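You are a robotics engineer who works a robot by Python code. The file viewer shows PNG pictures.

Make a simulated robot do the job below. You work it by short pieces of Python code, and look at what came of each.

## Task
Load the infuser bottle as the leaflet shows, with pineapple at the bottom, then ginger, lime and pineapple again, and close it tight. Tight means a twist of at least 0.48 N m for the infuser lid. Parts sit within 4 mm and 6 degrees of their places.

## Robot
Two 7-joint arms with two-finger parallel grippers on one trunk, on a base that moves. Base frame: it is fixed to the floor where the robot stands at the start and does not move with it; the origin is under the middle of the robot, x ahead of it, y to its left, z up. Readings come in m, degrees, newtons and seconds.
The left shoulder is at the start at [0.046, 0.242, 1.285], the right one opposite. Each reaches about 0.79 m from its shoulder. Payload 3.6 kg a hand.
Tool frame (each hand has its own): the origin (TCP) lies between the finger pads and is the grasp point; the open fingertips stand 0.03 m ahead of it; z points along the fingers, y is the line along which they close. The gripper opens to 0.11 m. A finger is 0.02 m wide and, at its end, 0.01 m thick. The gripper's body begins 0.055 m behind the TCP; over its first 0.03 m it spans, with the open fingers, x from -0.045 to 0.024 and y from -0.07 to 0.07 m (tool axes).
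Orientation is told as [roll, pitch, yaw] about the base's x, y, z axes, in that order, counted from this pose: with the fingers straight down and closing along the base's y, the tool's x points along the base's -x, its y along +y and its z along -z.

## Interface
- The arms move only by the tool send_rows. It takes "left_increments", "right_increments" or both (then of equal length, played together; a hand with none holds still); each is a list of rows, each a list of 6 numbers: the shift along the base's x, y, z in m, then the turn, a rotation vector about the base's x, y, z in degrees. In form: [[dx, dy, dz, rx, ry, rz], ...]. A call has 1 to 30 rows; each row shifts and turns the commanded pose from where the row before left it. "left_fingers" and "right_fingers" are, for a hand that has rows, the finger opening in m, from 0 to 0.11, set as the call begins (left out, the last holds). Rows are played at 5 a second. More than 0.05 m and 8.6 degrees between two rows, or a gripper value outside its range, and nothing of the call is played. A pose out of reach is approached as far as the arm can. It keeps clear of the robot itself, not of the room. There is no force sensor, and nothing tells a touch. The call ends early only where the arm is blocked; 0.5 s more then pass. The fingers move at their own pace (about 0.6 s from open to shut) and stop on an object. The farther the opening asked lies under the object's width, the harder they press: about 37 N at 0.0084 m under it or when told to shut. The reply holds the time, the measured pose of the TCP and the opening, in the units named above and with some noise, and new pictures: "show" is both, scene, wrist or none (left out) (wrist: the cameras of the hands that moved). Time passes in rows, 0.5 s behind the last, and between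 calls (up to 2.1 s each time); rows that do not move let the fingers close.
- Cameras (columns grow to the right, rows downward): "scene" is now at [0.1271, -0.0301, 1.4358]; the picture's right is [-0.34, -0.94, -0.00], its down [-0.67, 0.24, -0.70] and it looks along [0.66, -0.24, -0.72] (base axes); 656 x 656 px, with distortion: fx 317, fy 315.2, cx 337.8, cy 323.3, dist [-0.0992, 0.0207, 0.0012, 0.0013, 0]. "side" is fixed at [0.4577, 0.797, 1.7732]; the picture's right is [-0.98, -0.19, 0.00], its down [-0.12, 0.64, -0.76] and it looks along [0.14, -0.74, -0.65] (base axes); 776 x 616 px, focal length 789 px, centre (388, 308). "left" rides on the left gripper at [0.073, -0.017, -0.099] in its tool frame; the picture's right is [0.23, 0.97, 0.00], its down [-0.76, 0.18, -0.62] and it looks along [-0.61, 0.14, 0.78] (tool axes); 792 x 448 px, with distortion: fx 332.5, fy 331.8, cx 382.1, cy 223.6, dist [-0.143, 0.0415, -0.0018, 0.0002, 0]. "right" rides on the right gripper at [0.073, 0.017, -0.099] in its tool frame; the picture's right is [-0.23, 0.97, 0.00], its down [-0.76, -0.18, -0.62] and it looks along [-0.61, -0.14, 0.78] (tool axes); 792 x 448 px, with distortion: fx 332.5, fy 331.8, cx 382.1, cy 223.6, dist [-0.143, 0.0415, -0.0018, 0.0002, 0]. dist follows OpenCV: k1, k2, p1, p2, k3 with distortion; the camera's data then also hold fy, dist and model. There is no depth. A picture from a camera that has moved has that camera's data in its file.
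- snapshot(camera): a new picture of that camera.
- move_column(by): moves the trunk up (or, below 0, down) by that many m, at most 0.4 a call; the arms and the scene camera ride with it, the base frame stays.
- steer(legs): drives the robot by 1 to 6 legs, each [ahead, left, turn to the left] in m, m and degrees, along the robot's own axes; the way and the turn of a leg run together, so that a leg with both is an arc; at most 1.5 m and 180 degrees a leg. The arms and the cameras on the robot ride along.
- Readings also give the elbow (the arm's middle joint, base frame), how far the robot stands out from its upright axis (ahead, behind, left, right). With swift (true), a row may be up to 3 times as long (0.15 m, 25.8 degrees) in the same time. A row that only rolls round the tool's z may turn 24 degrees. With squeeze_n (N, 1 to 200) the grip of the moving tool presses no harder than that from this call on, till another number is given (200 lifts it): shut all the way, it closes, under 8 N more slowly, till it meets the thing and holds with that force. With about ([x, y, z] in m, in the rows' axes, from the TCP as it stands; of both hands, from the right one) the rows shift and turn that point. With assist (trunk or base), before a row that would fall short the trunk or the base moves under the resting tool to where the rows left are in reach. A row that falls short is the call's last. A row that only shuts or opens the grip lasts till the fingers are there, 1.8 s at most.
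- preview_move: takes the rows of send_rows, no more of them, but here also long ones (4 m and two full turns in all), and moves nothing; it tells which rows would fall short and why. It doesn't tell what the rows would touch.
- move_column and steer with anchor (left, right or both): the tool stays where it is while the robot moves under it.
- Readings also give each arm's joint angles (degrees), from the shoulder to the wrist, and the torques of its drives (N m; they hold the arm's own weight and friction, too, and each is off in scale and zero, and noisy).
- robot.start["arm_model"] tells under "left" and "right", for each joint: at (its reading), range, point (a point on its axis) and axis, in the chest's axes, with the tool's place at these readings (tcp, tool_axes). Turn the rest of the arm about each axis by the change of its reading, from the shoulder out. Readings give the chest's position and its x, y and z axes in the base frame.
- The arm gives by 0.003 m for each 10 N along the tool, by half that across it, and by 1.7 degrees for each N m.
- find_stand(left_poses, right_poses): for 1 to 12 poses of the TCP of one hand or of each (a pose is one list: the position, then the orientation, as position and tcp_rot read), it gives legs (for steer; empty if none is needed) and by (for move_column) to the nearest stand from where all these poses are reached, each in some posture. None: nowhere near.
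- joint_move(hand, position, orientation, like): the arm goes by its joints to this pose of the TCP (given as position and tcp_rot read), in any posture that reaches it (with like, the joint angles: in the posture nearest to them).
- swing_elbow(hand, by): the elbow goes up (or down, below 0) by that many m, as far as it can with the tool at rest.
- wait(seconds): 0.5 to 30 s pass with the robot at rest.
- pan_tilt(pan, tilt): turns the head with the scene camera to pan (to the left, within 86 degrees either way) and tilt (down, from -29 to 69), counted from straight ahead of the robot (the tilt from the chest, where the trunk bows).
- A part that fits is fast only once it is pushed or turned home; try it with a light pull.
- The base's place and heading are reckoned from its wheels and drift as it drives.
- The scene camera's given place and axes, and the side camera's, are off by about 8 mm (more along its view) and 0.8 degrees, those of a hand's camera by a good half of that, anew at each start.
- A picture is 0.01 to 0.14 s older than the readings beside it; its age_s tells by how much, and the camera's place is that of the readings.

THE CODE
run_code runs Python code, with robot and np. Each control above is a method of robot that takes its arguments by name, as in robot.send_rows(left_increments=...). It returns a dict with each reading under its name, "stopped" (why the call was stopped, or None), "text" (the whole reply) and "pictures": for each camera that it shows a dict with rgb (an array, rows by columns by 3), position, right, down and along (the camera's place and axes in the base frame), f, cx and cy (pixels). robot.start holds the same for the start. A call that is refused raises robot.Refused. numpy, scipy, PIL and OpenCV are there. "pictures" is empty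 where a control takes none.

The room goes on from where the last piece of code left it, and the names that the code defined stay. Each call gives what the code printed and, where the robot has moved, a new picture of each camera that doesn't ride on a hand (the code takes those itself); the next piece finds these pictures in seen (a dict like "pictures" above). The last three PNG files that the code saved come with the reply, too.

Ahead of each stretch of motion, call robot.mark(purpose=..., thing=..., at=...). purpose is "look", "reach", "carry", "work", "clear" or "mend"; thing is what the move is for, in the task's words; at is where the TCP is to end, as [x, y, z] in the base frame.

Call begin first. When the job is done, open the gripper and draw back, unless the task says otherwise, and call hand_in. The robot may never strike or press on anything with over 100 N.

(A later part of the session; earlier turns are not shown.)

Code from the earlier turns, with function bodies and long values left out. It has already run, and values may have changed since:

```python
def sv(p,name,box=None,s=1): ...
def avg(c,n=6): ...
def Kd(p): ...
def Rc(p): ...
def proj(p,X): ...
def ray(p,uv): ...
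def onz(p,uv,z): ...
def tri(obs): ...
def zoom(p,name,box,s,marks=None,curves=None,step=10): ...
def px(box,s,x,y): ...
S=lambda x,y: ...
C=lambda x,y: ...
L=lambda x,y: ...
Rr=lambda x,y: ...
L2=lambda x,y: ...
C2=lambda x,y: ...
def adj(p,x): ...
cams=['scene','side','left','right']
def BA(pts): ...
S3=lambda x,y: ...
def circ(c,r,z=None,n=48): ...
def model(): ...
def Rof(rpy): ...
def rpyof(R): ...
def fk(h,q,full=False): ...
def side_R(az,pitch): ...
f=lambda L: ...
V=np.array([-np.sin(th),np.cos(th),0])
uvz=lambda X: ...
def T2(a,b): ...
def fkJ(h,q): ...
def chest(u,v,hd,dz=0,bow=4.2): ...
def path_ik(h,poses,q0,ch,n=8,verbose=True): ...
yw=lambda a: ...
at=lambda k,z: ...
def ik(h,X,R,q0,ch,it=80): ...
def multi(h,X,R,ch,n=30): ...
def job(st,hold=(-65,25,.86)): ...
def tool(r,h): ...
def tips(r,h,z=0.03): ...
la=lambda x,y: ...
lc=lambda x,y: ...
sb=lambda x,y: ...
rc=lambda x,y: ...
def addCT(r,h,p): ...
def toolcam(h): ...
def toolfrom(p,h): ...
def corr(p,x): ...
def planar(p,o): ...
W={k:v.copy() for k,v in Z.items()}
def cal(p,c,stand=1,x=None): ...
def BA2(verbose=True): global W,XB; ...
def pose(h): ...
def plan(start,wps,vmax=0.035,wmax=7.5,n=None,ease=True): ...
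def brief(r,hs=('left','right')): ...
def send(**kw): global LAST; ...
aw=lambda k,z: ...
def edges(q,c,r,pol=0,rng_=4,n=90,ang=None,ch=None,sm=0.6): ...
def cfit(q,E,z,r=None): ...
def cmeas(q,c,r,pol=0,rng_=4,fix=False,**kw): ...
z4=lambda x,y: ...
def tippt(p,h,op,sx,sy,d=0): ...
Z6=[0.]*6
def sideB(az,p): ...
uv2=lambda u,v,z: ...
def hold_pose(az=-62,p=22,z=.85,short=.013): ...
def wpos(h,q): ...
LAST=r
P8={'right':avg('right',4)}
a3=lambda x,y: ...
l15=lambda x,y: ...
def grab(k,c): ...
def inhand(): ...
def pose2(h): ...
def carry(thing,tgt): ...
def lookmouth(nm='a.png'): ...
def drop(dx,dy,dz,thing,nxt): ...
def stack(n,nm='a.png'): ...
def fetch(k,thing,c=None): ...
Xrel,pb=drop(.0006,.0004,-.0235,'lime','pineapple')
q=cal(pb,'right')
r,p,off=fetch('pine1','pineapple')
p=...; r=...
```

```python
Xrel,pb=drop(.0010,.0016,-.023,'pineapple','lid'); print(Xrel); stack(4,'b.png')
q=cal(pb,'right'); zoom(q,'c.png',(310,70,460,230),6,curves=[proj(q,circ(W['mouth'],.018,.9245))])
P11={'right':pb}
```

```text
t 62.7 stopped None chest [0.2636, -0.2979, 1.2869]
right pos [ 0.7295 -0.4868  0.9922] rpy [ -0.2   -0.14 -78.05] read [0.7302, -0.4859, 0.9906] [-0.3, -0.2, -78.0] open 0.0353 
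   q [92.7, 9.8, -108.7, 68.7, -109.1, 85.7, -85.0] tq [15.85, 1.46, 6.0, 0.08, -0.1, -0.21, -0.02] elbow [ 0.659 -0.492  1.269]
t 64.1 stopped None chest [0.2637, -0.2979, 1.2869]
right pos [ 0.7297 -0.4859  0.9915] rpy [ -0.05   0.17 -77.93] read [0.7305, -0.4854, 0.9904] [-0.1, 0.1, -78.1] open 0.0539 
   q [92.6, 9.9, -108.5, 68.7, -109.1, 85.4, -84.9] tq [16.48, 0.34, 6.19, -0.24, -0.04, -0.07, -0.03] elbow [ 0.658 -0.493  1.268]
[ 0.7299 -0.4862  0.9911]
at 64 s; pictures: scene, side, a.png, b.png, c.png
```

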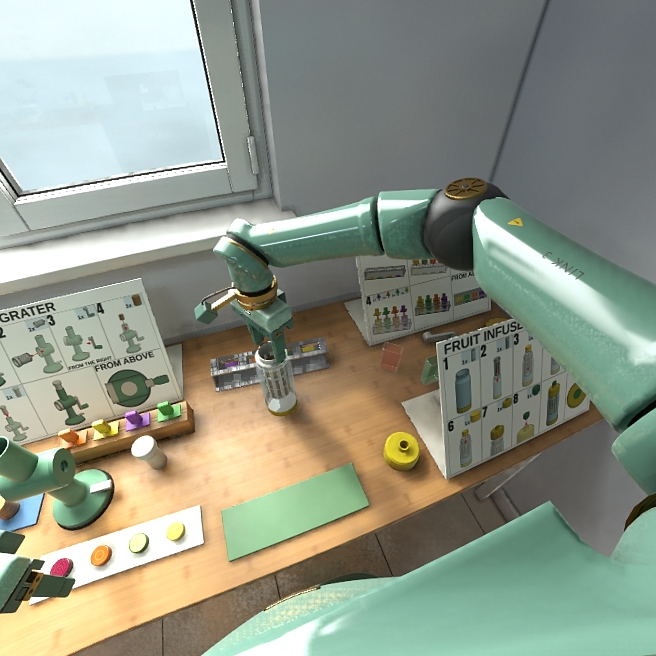

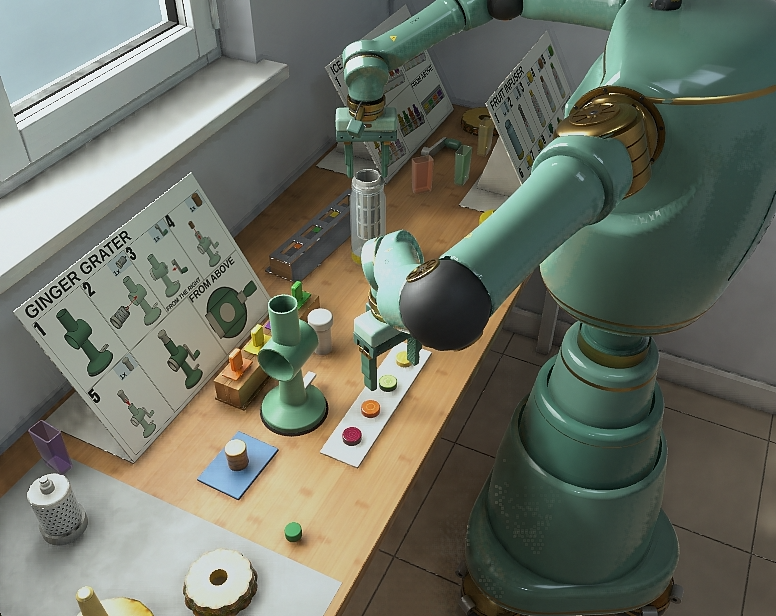

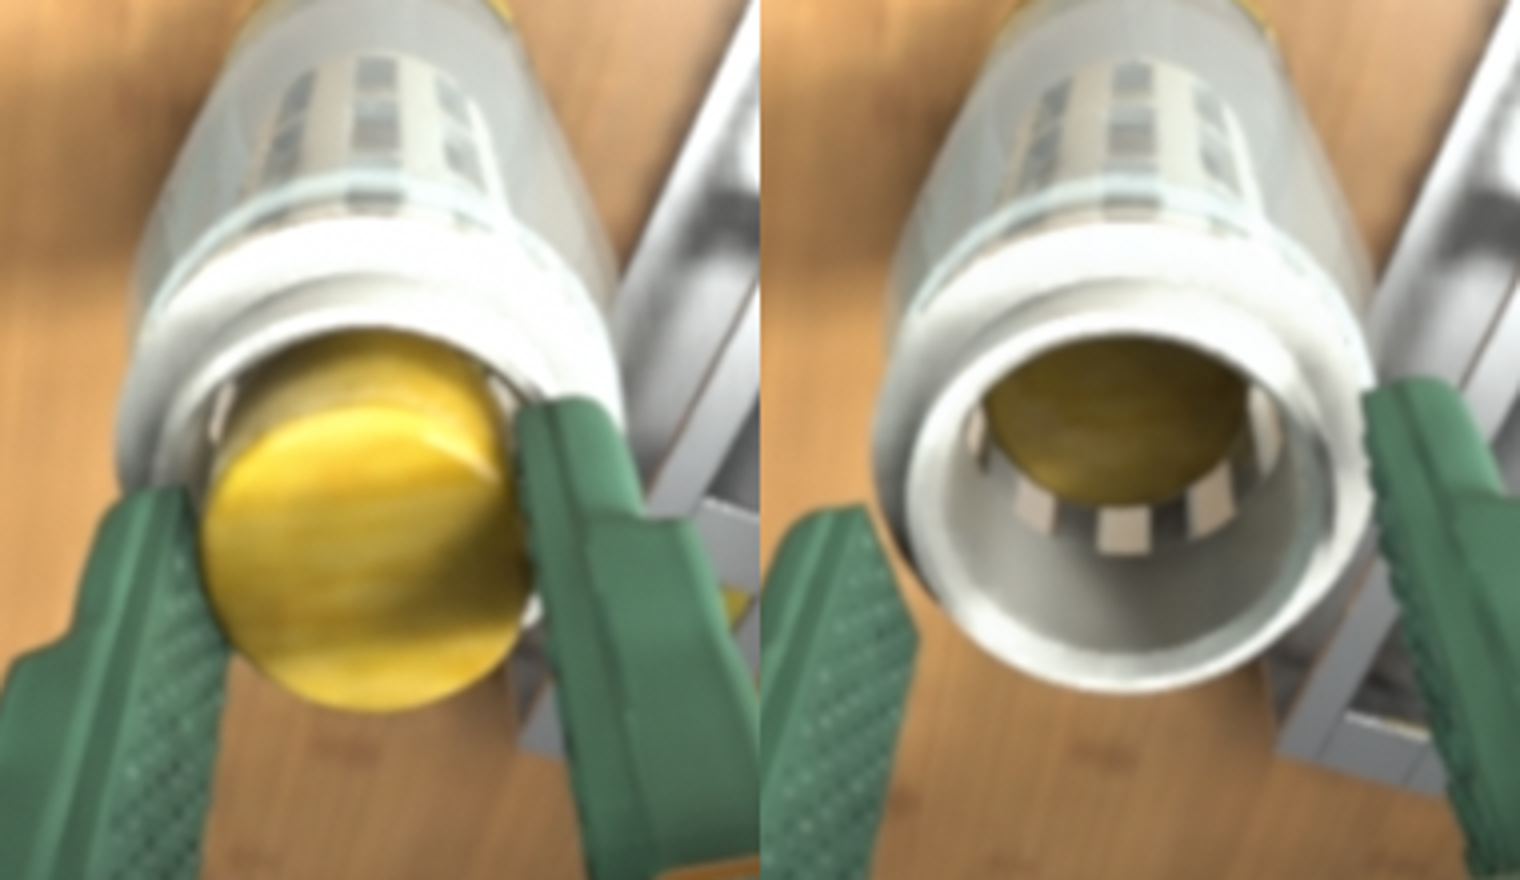

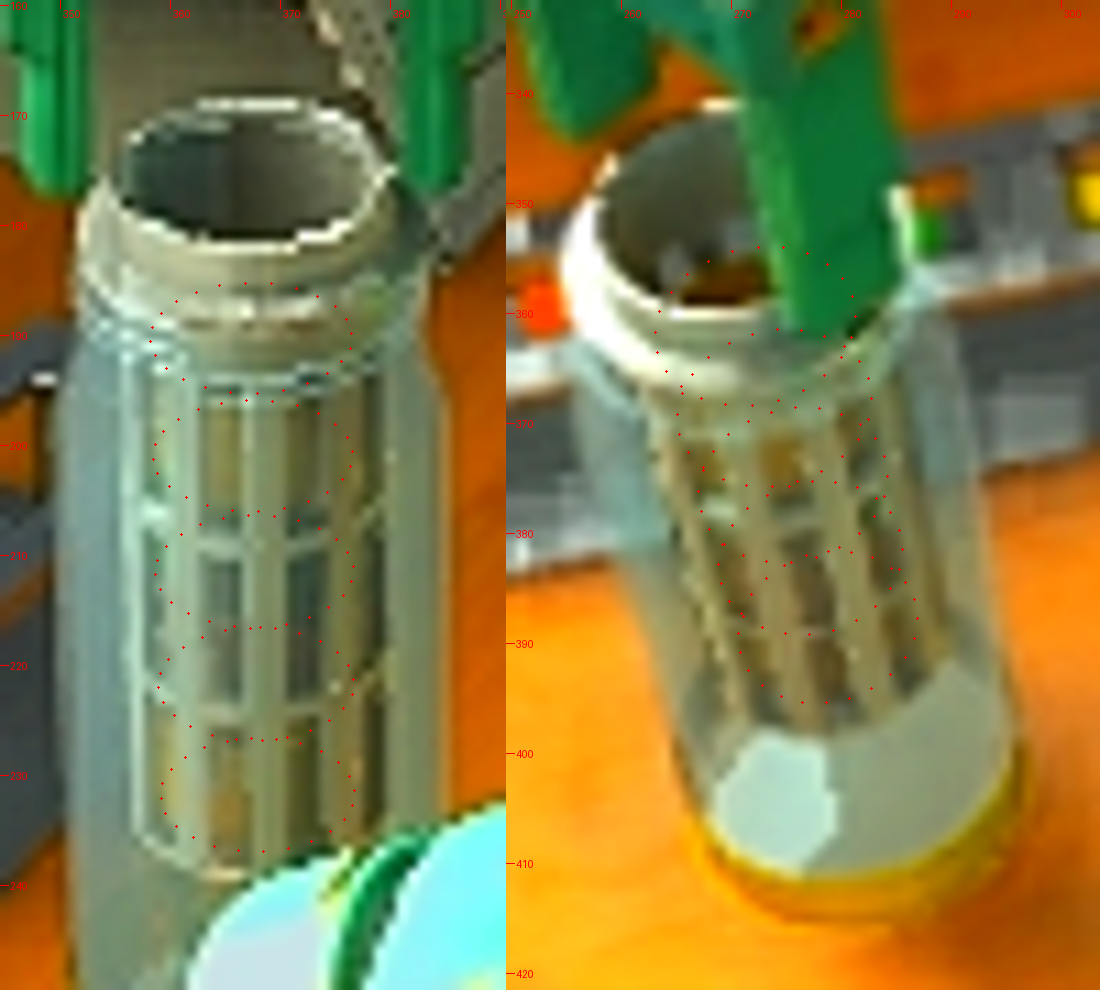

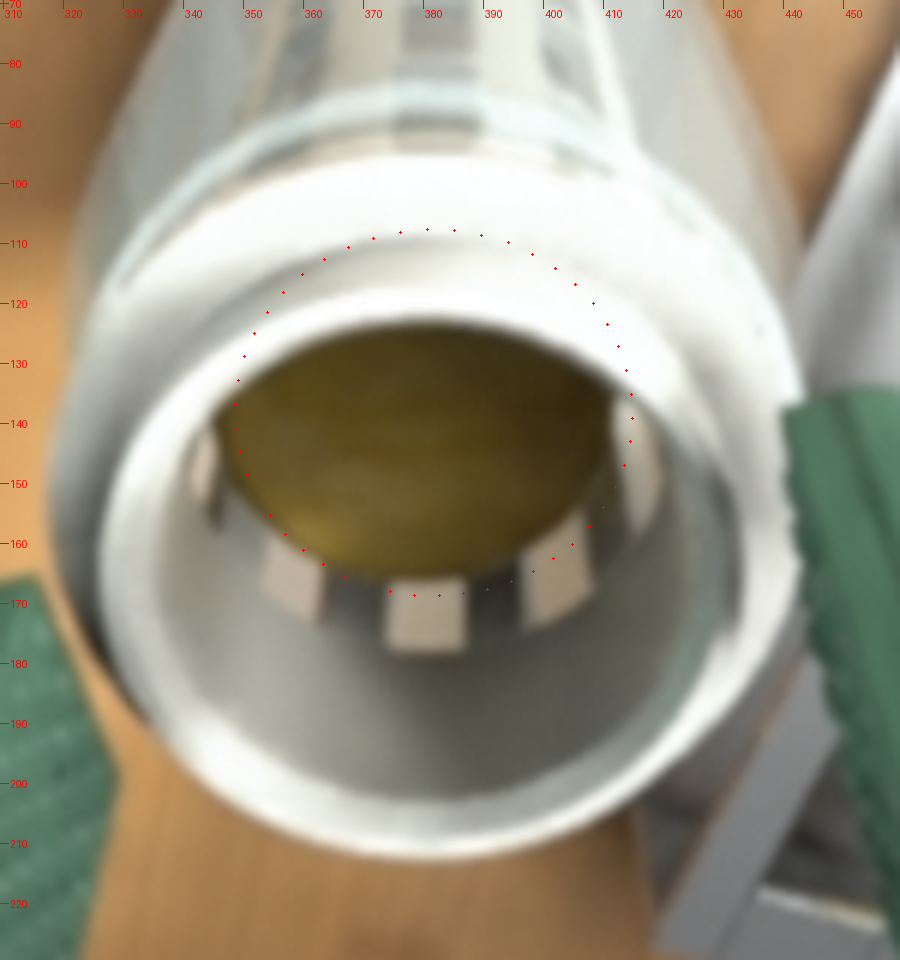

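```python
CH=(np.array(LAST['chest position']),np.array(LAST['chest axes']).T)
qr=LAST['right_joint angles']; x,Rr_,P=wpos('right',qr); J=fkJ('right',qr)[2]; A=(CH[1]@J[3:]).T
print('tcp',x); 
for i in range(3,7): print(i+1,uvz(P[i]).round(3),uvz(A[i]).round(2))
X,R=pose2('right'); wc=X-R[:,2]*.19
def sph(q,c,r):
    v=c-q['position']; v/=np.linalg.norm(v); a=np.cross(v,[0,0,1]); a/=np.linalg.norm(a); b=np.cross(v,a); t=np.linspace(0,6.283,60)
    return proj(q,c+r*(np.outer(np.cos(t),a)+np.outer(np.sin(t),b)))
for c,box,s,nm in [('side',(310,0,450,190),6,'a.png'),('scene',(180,205,330,370),7,'b.png')]:
    q=cal(avg(c,4),c)
    zoom(q,nm,box,s,curves=[sph(q,wc,.04),sph(q,wc,.06),proj(q,circ(X,.045,X[2]+.11))],marks=proj(q,[wc,wc+A[5]*.05,wc-A[5]*.05]+[X+R@np.array([a,b,z]) for a in (-.045,.024) for b in (-.07,.07) for z in (-.055,-.085)]))
out=path_ik('right',[('lid',aw('spout',.90),yw(-105)),('lid',aw('spout',.80),yw(-105))],qr,CH)
q_=out[-1][1]; x,Rr_,P=wpos('right',q_); A=(CH[1]@fkJ('right',q_)[2][3:]).T
for i in range(3,7): print(i+1,uvz(P[i]).round(3),uvz(A[i]).round(2))
print(uvz(W['spout']),uvz(W['leaf_bl']),uvz(W['leaf_tl']),uvz(W['leafcorner']))
q=cal(P8['right'],'right'); L_=W['spout']
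zoom(q,'c.png',(320,150,420,245),10,curves=[proj(q,c) for c in [circ(L_,.0355,.762),circ(L_,.0355,.793),circ(L_,.033,.797),circ(L_,.009,.8117),circ(L_,.009,.797)]])
```

```text
tcp [ 0.73   -0.486   0.9915]
4 [ 0.658 -0.493  1.268] [0.09 0.31 0.95]
5 [ 0.731 -0.434  1.242] [ 0.52  0.8  -0.31]
6 [ 0.832 -0.278  1.181] [-0.46  0.73 -0.5 ]
7 [ 0.832 -0.278  1.126] [-0.  0. -1.]
lid        [  72.   59. -105.  123. -143.   81.  -44.] e=0.0000 max 0.0000 elbow [ 0.51 -0.72  1.21] d=0.340
lid        [  59.   52. -106.  107. -147.   69.  -41.] e=0.0000 max 0.0000 elbow [ 0.52 -0.69  1.16] d=0.406
4 [ 0.516 -0.691  1.156] [0.73 0.15 0.67]
5 [ 0.563 -0.635  1.093] [ 0.32  0.79 -0.52]
6 [ 0.625 -0.481  0.99 ] [-0.66  0.56 -0.5 ]
7 [ 0.625 -0.481  0.935] [-0.  0. -1.]
[ 0.6247 -0.4805  0.8117] [ 0.5425 -0.54    0.7666] [ 0.6924 -0.5411  1.0244] [ 0.733  -0.5409  0.7625]
at 64 s; pictures: a.png, b.png, c.png
```

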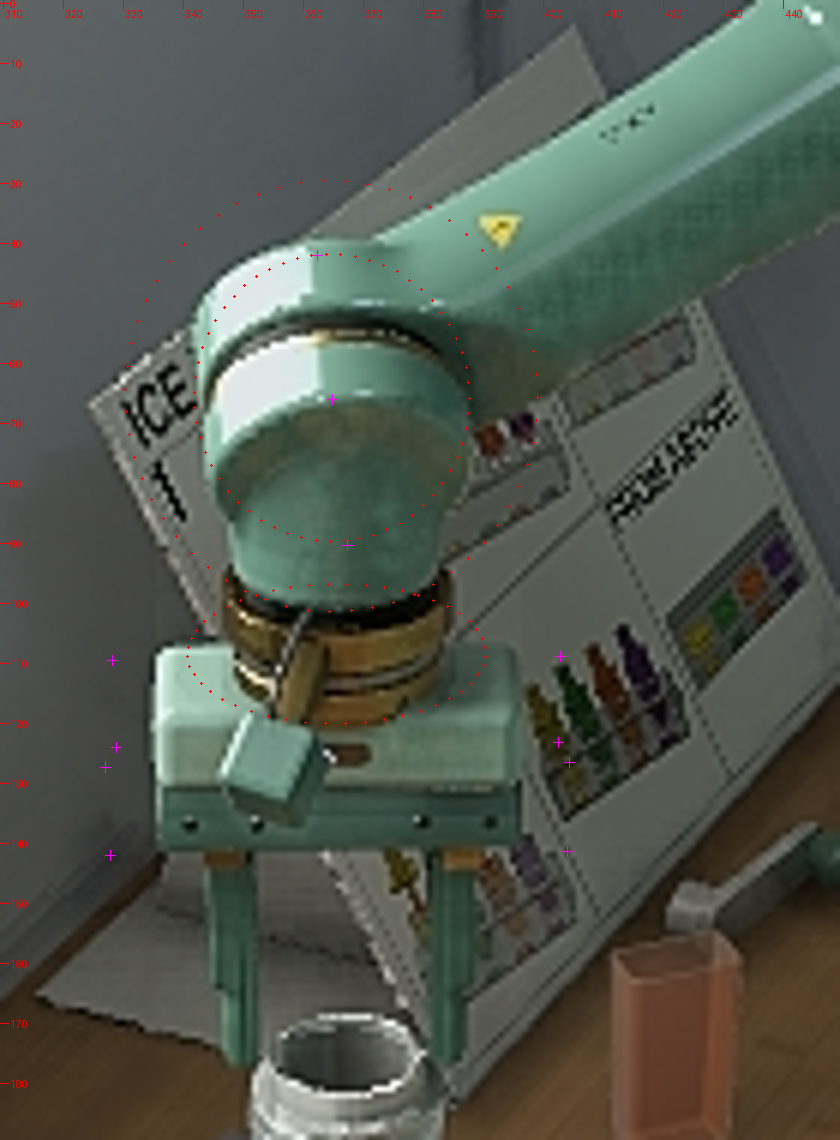

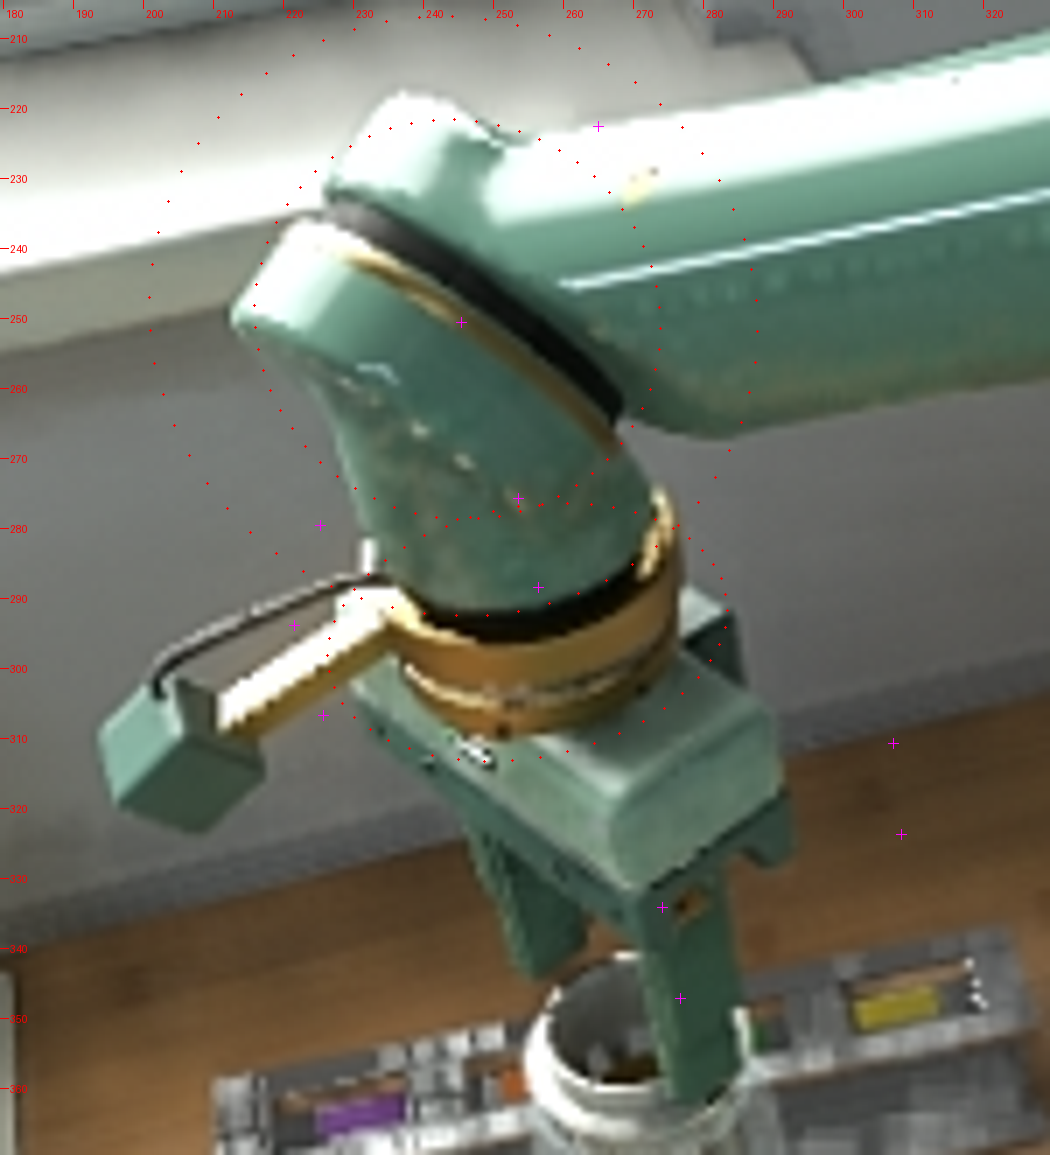

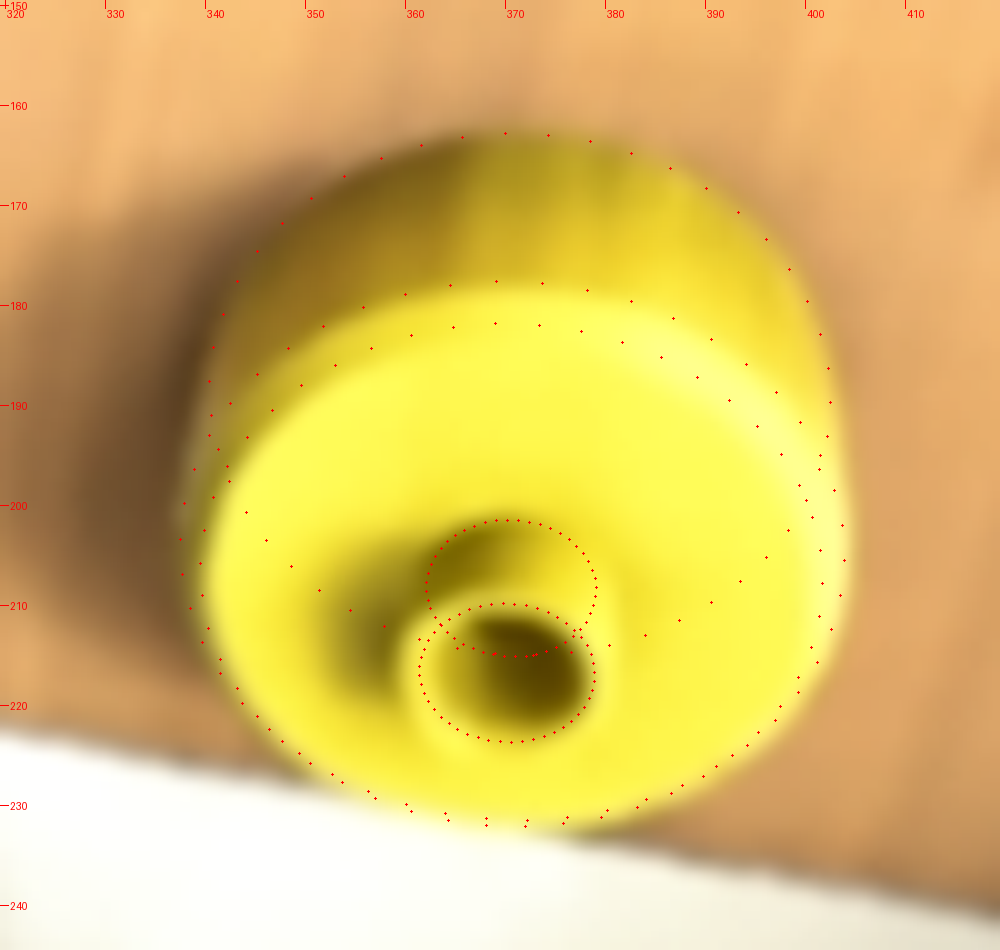

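```python
W['bottle_top'][:2]=[.7300,-.4876]
Xh,Rh,dh=hold_pose(-56)
XL=pose2('left'); XR=pose2('right')
wl=[(uv2(.67,-.05,.905),sideB(-48,55)),(Xh-.10*dh+[0,0,.015],Rh),(Xh-.06*dh,Rh)]
T=aw('spout',.855); mid=XR[0]+(T-XR[0])*.5; mid[2]=.99
wr=[(XR[0]+[0,0,.014],None),(mid+.02*V,yw(-92)),(T+[0,0,.05],yw(-105)),(T,None)]
n=max(len(plan(XL,wl)),len(plan(XR,wr)))
rl=plan(XL,wl,n=n); rr=plan(XR,wr,n=n); print(n,np.abs(rl).max(0),np.abs(rr).max(0))
print(robot.preview_move(left_increments=rl+[[*map(float,.06*dh),0,0,0]],right_increments=rr+[[0,0,-.055,0,0,0]])['text'])
path_ik('left',[('w',a,b) for a,b in wl]+[('h',Xh,Rh)],LAST['left_joint angles'],CH);
```

```text
15 [0.0128 0.0313 0.0097 5.2603 4.344  1.5918] [0.0271 0.0157 0.0289 0.0352 0.0245 3.1852]
every row is in reach
w          [ 22.  54. -59. 128.  39. -68.  57.] e=0.0000 max 0.0000 elbow [0.44 0.26 1.1 ] d=0.316
w          [ 14.  23. -53.  95.  -5. -21.  41.] e=0.0000 max 0.0000 elbow [0.43 0.12 1.  ] d=0.448
w          [ 20.  17. -55.  84.  -8. -18.  43.] e=0.0000 max 0.0000 elbow [0.46 0.09 1.  ] d=0.484
h          [ 29.  10. -59.  70. -12. -15.  49.] e=0.0000 max 0.0000 elbow [0.5  0.05 1.01] d=0.525
at 64 s; pictures: scene, side
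```

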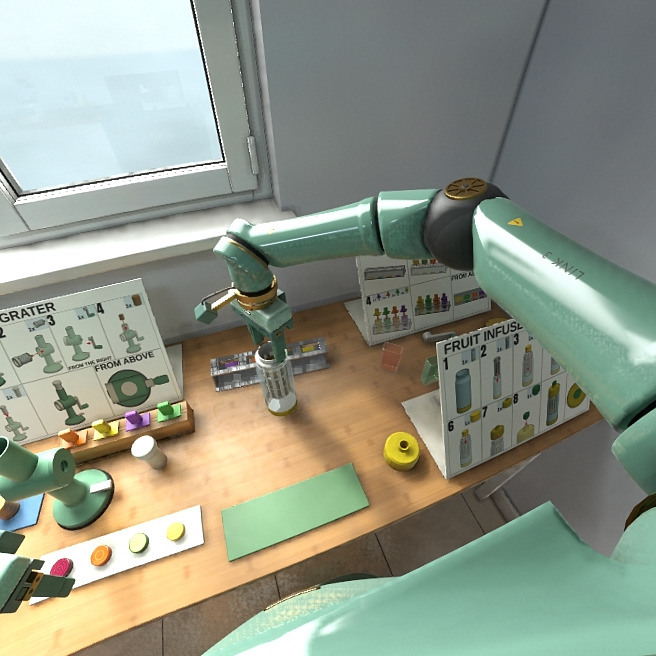

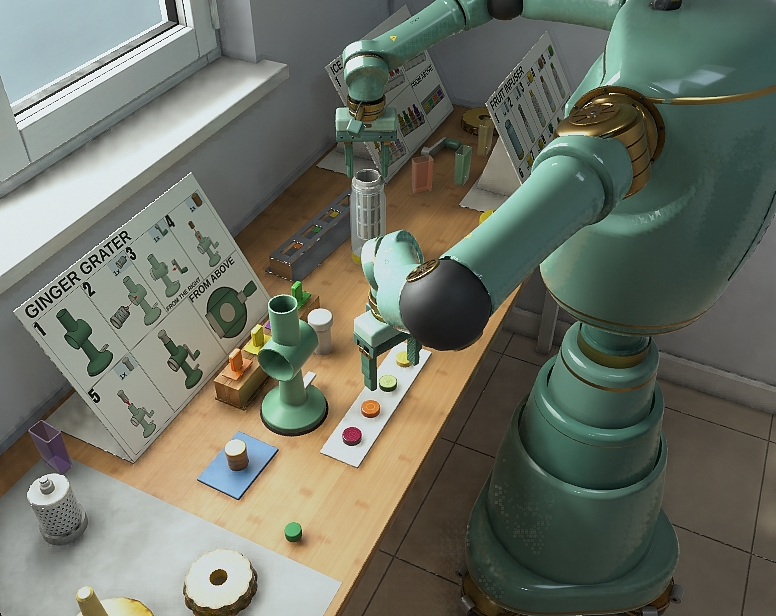

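```python
robot.mark(purpose='reach',thing='infuser lid and bottle',at=[float(v) for v in aw('spout',.801)])
r=send(left_increments=rl,right_increments=rr,left_fingers=0.104,right_fingers=0.092)
P12={c:avg(c,4) for c in cams}
q=cal(P12['right'],'right'); L_=W['spout']; X,R=toolfrom(P12['right'],'right')
m=cmeas(q,[L_[0],L_[1],.762],.0358,0,4,ang=(15,135),fix=True); print(m[0]-X)
m2=cmeas(q,L_,.0075,1,4); print(m2[0]-X)
zoom(q,'a.png',(260,50,520,260),5,curves=[proj(q,c) for c in [circ(m[0],.0358,.762),circ(m[0],.0358,.793),circ(m[0],.033,.797),circ(m[0],.0105,.8117)]])
q=cal(P12['left'],'left'); Bt=W['bottle_top']
zoom(q,'b.png',(100,0,700,330),2,curves=[proj(q,c) for c in [circ(Bt,.036,.762),circ(Bt,.036,.782),circ(Bt,.0355,.85)]],step=50)
```

```text
t 67.6 stopped None chest [0.2635, -0.2981, 1.2868]
left pos [ 0.6899 -0.4267  0.8495] rpy [ -0.13 -67.89 -55.7 ] read [0.6904, -0.4279, 0.8493] [-0.1, -67.8, -55.8] open 0.1036 
   q [40.3, 24.0, -86.4, 84.1, -34.1, -31.0, 101.7] tq [9.98, 0.31, 2.57, 3.54, -0.37, -0.08, 0.11] elbow [0.535 0.122 1.046]
right pos [ 0.4764 -0.6289  0.8552] rpy [  -0.07   -0.06 -104.78] read [0.4762, -0.628, 0.8555] [-0.1, 0.1, -104.9] open 0.0922 
   q [77.6, 53.4, -120.4, 116.1, -140.9, 67.5, -34.6] tq [9.09, 2.12, 5.06, 2.9, -0.06, -0.24, -0.02] elbow [ 0.539 -0.701  1.215]
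  c [ 0.4767 -0.628   0.762 ] r 0.0358 res 0.08 mm n 71 uv [381.72 116.86]
[ 0.0003  0.0009 -0.0932]
  c [ 0.4774 -0.6271  0.8117] r 0.0079 res 0.10 mm n 83 uv [381.37 152.73]
[ 0.0009  0.0018 -0.0436]
at 68 s; pictures: scene, side, a.png, b.png
```

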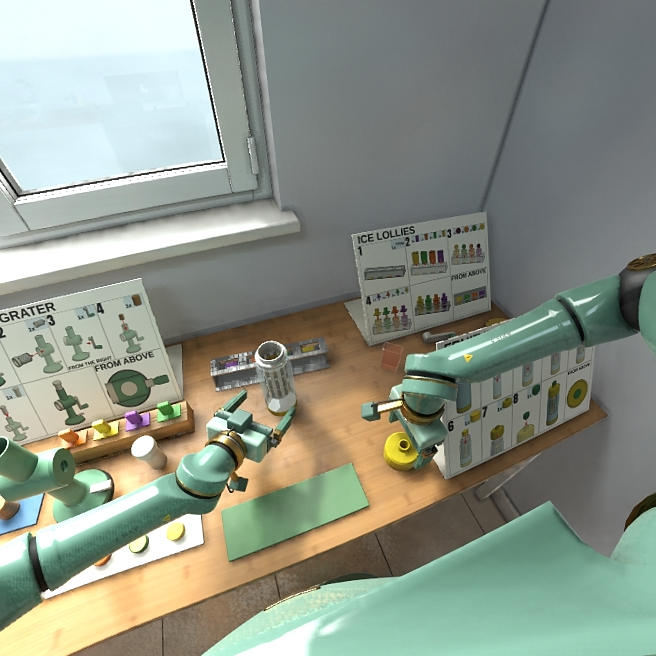

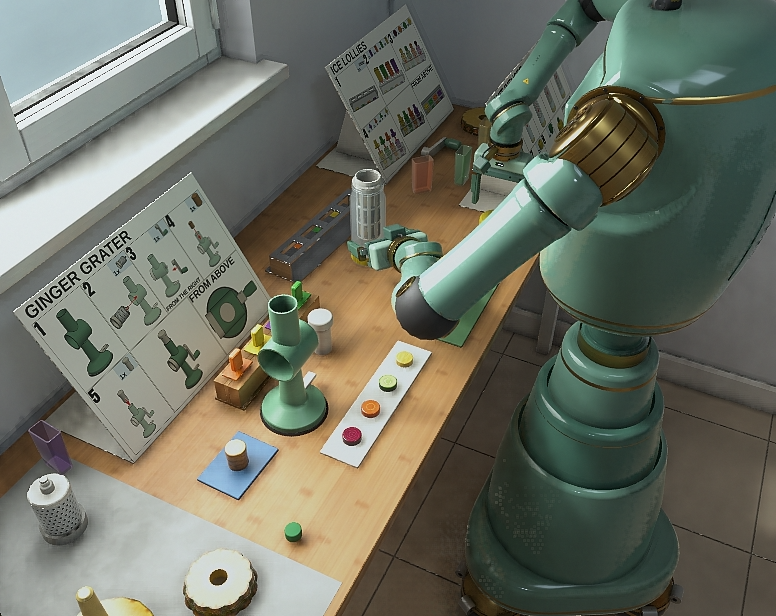

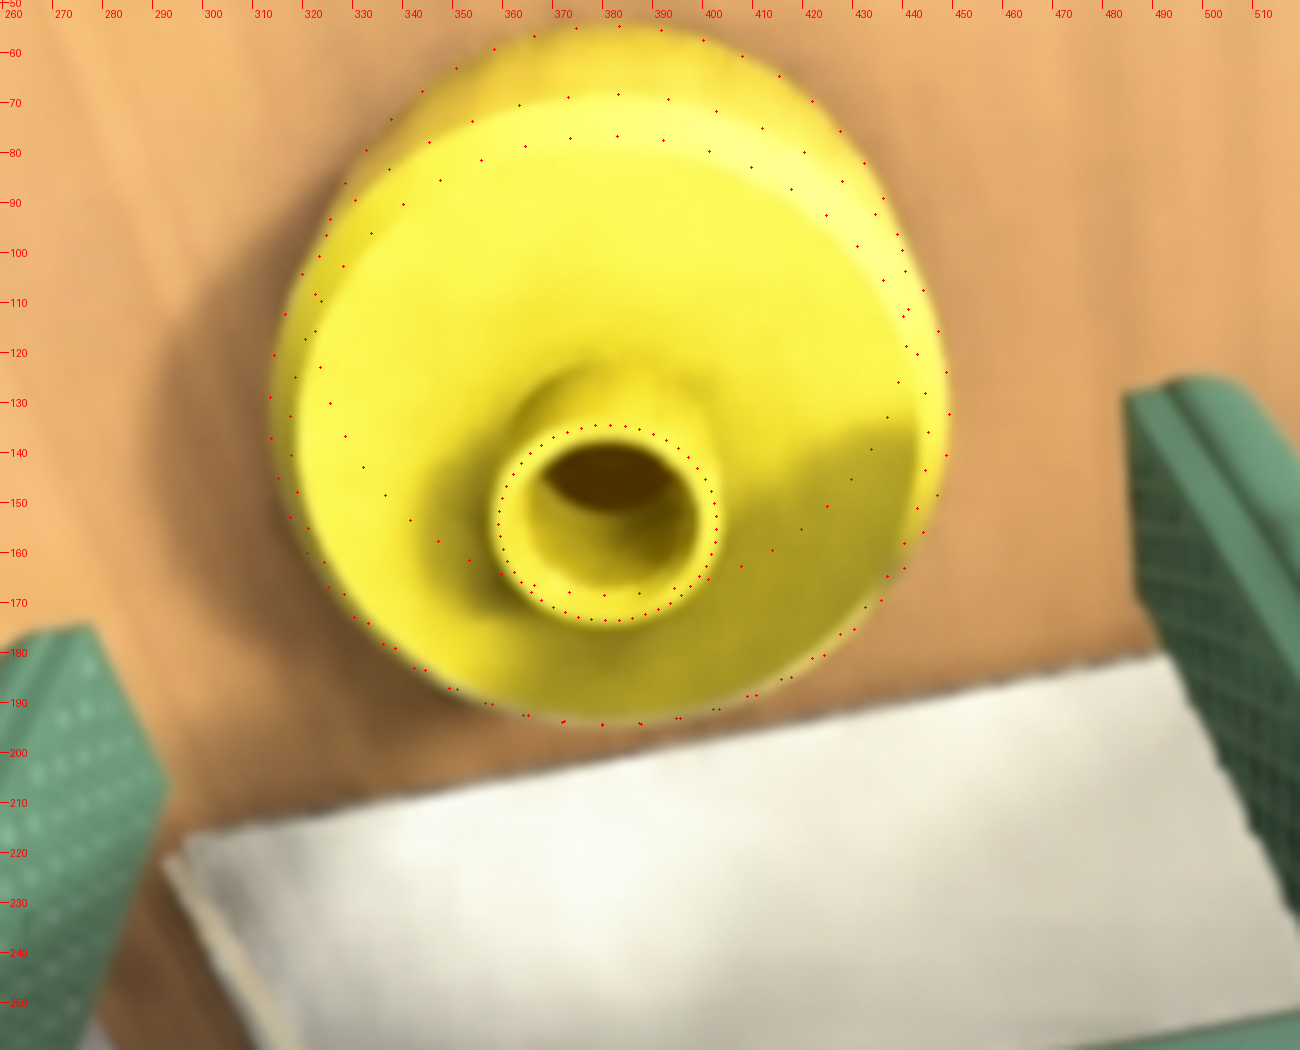

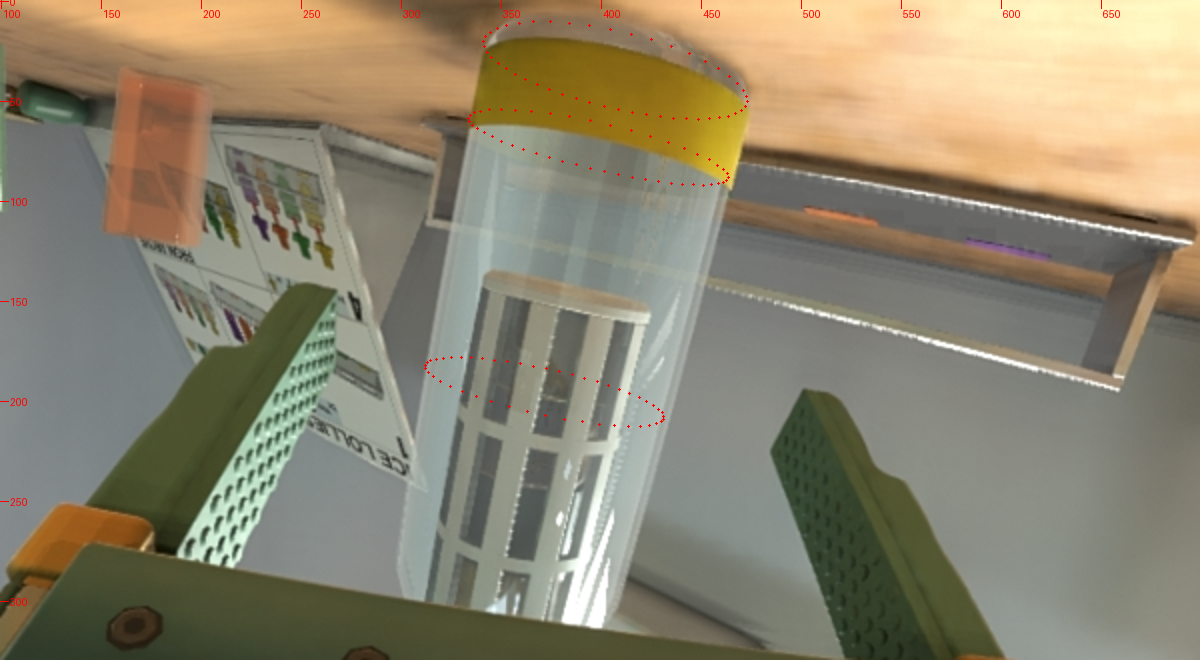

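```python
XL=pose('left'); XR=pose('right')
rl=plan(XL,[(Xh,Rh)],n=5); rr=plan(XR,[(np.array([.4770,-.6276,.8005]),yw(-105))],n=5)
r=send(left_increments=rl,right_increments=rr)
pa=avg('left',2); q=cal(pa,'left'); zoom(q,'b.png',(100,0,700,330),2,curves=[proj(q,c) for c in [circ(Bt,.036,.762),circ(Bt,.036,.782),circ(Bt,.0355,.85)]],step=50)
if r['stopped'] is None:
    r=send(left_increments=[Z6],right_increments=[Z6],left_fingers=0.0,right_fingers=0.0,squeeze_n=22)
P13={c:avg(c,4) for c in cams}
q=cal(P13['right'],'right'); X,R=toolfrom(P13['right'],'right')
m2=cmeas(q,[X[0],X[1],X[2]+.0112],.0079,1,5); print(m2[0]-X)
m=cmeas(q,[X[0],X[1],X[2]-.0385],.0358,0,4,ang=(25,125),fix=True); print(m[0]-X)
zoom(q,'a.png',(260,70,520,300),5,curves=[proj(q,c) for c in [circ(m[0],.0358),circ(m[0],.0358,m[0][2]+.031),circ(m2[0],.0079)]])
for c in ['side','scene']: cmeas(cal(P13[c],c),W['mouth'],.0212,1,1.5); cmeas(cal(P12[c],c),W['mouth'],.0212,1,1.5)
```

```text
t 69.0 stopped None chest [0.2636, -0.2983, 1.2867]
left pos [ 0.7212 -0.4777  0.85  ] rpy [  0.06 -67.85 -55.93] read [0.7215, -0.4793, 0.8504] [0.1, -67.8, -55.9] open 0.1036 
   q [44.7, 14.3, -86.3, 70.5, -34.1, -25.9, 102.2] tq [11.78, -0.57, 2.33, 3.56, -0.31, -0.18, 0.1] elbow [0.562 0.066 1.051]
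right pos [ 0.4772 -0.6271  0.8002] rpy [   0.01   -0.05 -104.88] read [0.4762, -0.6272, 0.8005] [0.0, 0.1, -104.9] open 0.0922 
   q [69.9, 48.7, -119.7, 106.7, -142.6, 61.2, -32.7] tq [9.64, 3.3, 4.62, 3.44, -0.14, -0.11, 0.04] elbow [ 0.543 -0.68   1.182]
t 70.7 stopped None chest [0.2645, -0.2986, 1.2857]
left pos [ 0.7208 -0.4774  0.8497] rpy [ -0.11 -67.65 -55.74] read [0.7211, -0.4789, 0.85] [-0.1, -67.6, -55.8] open 0.0716 
   q [44.7, 14.4, -86.4, 70.7, -33.5, -26.1, 101.8] tq [12.59, -1.42, 3.27, 3.48, -0.61, -0.1, 0.17] elbow [0.56  0.065 1.052]
right pos [ 0.4769 -0.6279  0.801 ] rpy [  -0.14   -0.05 -105.27] read [0.4779, -0.6279, 0.8011] [0.0, -0.1, -105.3] open 0.07 
   q [70.0, 48.8, -119.6, 106.7, -142.4, 61.3, -32.6] tq [9.42, 3.07, 4.63, 3.18, -0.06, -0.18, 0.02] elbow [ 0.543 -0.68   1.182]
  c [ 0.4775 -0.627   0.8122] r 0.0078 res 0.10 mm n 79 uv [380.56 227.08]
[0.0006 0.0009 0.0112]
  c [ 0.4769 -0.6279  0.7625] r 0.0358 res 0.06 mm n 87 uv [381.47 161.63]
[-0.     -0.     -0.0385]
  c [ 0.7293 -0.488   0.9575] r 0.0205 res 0.47 mm n 90 uv [367.31 175.66]
  c [ 0.7305 -0.4877  0.9575] r 0.0211 res 0.27 mm n 90 uv [366.67 175.67]
  c [ 0.7283 -0.4885  0.9575] r 0.0217 res 0.25 mm n 90 uv [270.18 350.76]
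  c [ 0.7298 -0.4876  0.9575] r 0.0216 res 0.22 mm n 90 uv [269.43 350.48]
at 71 s; pictures: scene, side, b.png, a.png
```

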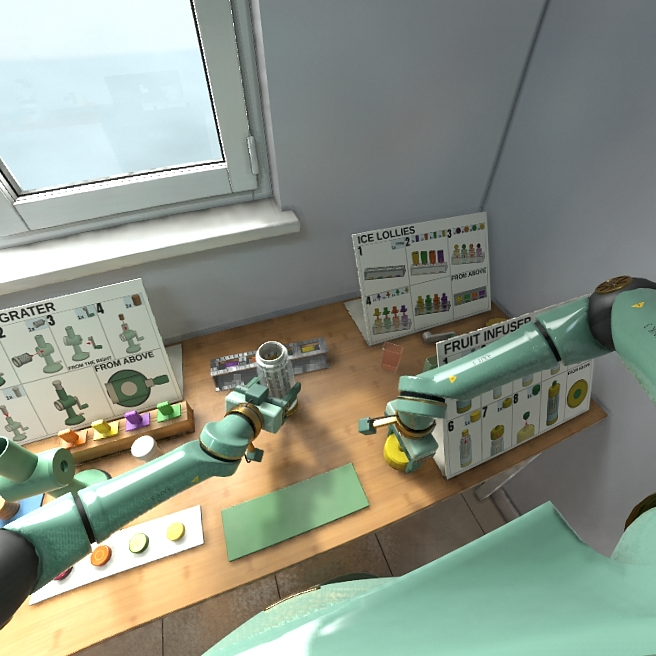

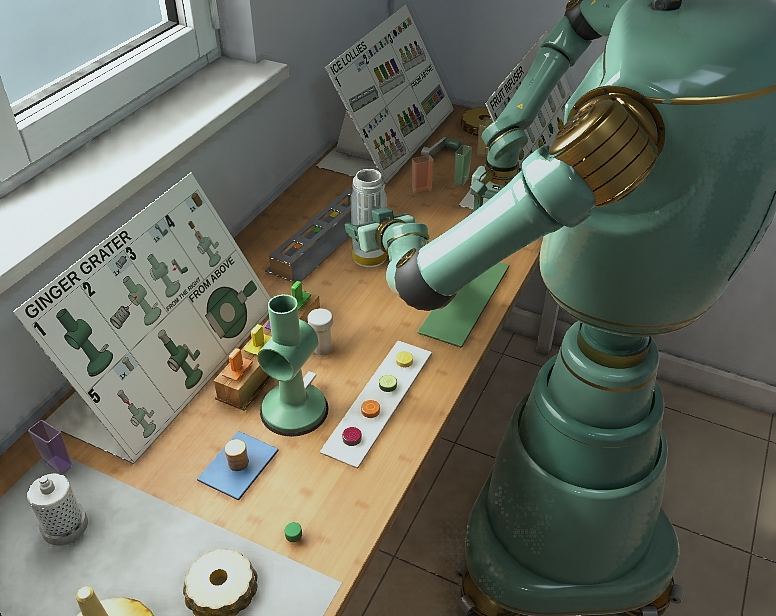

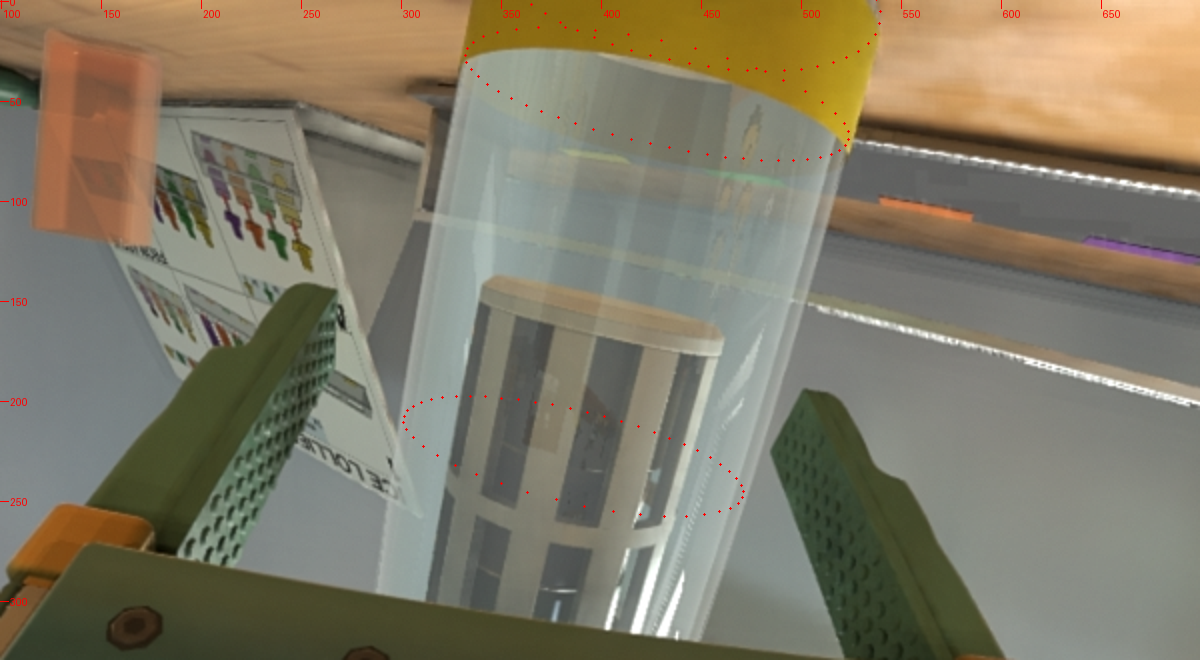

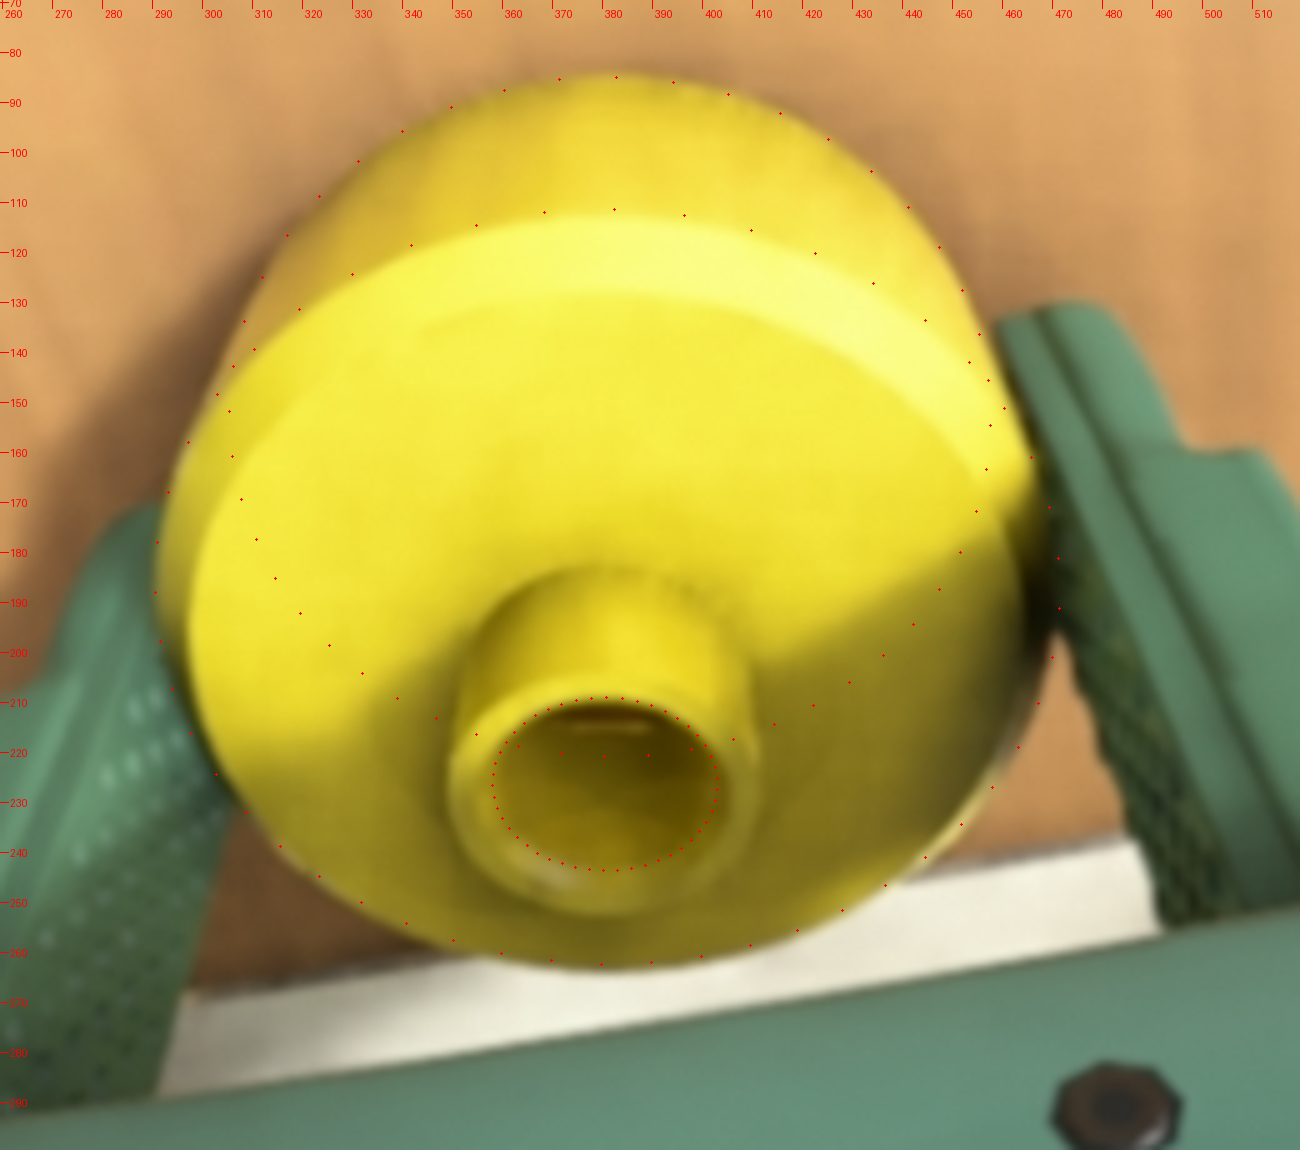

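```python
W['mouth']=np.array([.7287,-.4881,.9575])
X,R=pose2('right')
wr=[(X+[0,0,.06]+.004*V,yw(-105)),(uv2(.66,-.43,.96),yw(-86)),(uv2(.75,-.345,1.016),yw(-46)),(aw('mouth',1.018),yw(-3))]
rr=plan((X,R),wr,vmax=.036,wmax=8.2); print(len(rr),np.abs(rr).max(0))
pv=robot.preview_move(right_increments=rr+[[0,0,-.05,0,0,0],[0,0,0,0,0,-110],[0,0,0,0,0,-110],[0,0,0,0,0,-100]])['text']; print(pv)
if pv.startswith('every'):
    robot.mark(purpose='carry',thing='infuser lid',at=[float(v) for v in aw('mouth',.97)])
    r=send(left_increments=[Z6],left_fingers=0.0,squeeze_n=36)
    r=send(right_increments=rr,squeeze_n=22)
    P14={c:avg(c,6) for c in cams}
    X,R=toolfrom(P14['right'],'right'); X2,_=pose2('right'); M=W['mouth']
    cs=[circ(X,.0358,X[2]-.0385),circ(M,.0305,.9475),circ(M,.0355,.912)]
    q=cal(P14['right'],'right'); zoom(q,'a.png',(270,30,500,280),5,curves=[proj(q,c) for c in cs])
    cs=[circ(X2,.0358,X2[2]-.0385),circ(X2,.0358,X2[2]-.0075),circ(M,.0305,.9475),circ(M,.0248)]
    q=cal(P14['side'],'side'); zoom(q,'b.png',(335,130,405,210),12,curves=[proj(q,c) for c in cs])
    q=cal(P14['scene'],'scene'); zoom(q,'c.png',(230,305,310,385),11,curves=[proj(q,c) for c in cs])
```

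```text
18 [0.0216 0.0128 0.0332 0.0274 0.0453 7.627 ]
every row is in reach
t 71.1 stopped None chest [0.2645, -0.2985, 1.2857]
left pos [ 0.7213 -0.4766  0.8506] rpy [  0.48 -67.9  -56.32] read [0.7215, -0.479, 0.8499] [0.1, -67.9, -56.2] open 0.0714 
   q [44.4, 14.3, -86.0, 70.4, -34.5, -25.8, 102.1] tq [12.04, -1.84, 3.15, 3.5, -0.45, -0.12, 0.15] elbow [0.557 0.068 1.051]
t 75.1 stopped None chest [0.2647, -0.2985, 1.2857]
right pos [ 0.7275 -0.4884  1.0174] rpy [ 0.04 -0.06 -2.99] read [0.7281, -0.4872, 1.0168] [0.1, 0.0, -3.1] open 0.07 
   q [99.0, 9.8, -113.8, 71.5, -101.4, 82.9, -158.5] tq [16.53, 0.98, 6.34, -0.36, -0.07, -0.08, 0.03] elbow [ 0.66  -0.494  1.302]
at 75 s; pictures: scene, side, a.png, b.png, c.png
```

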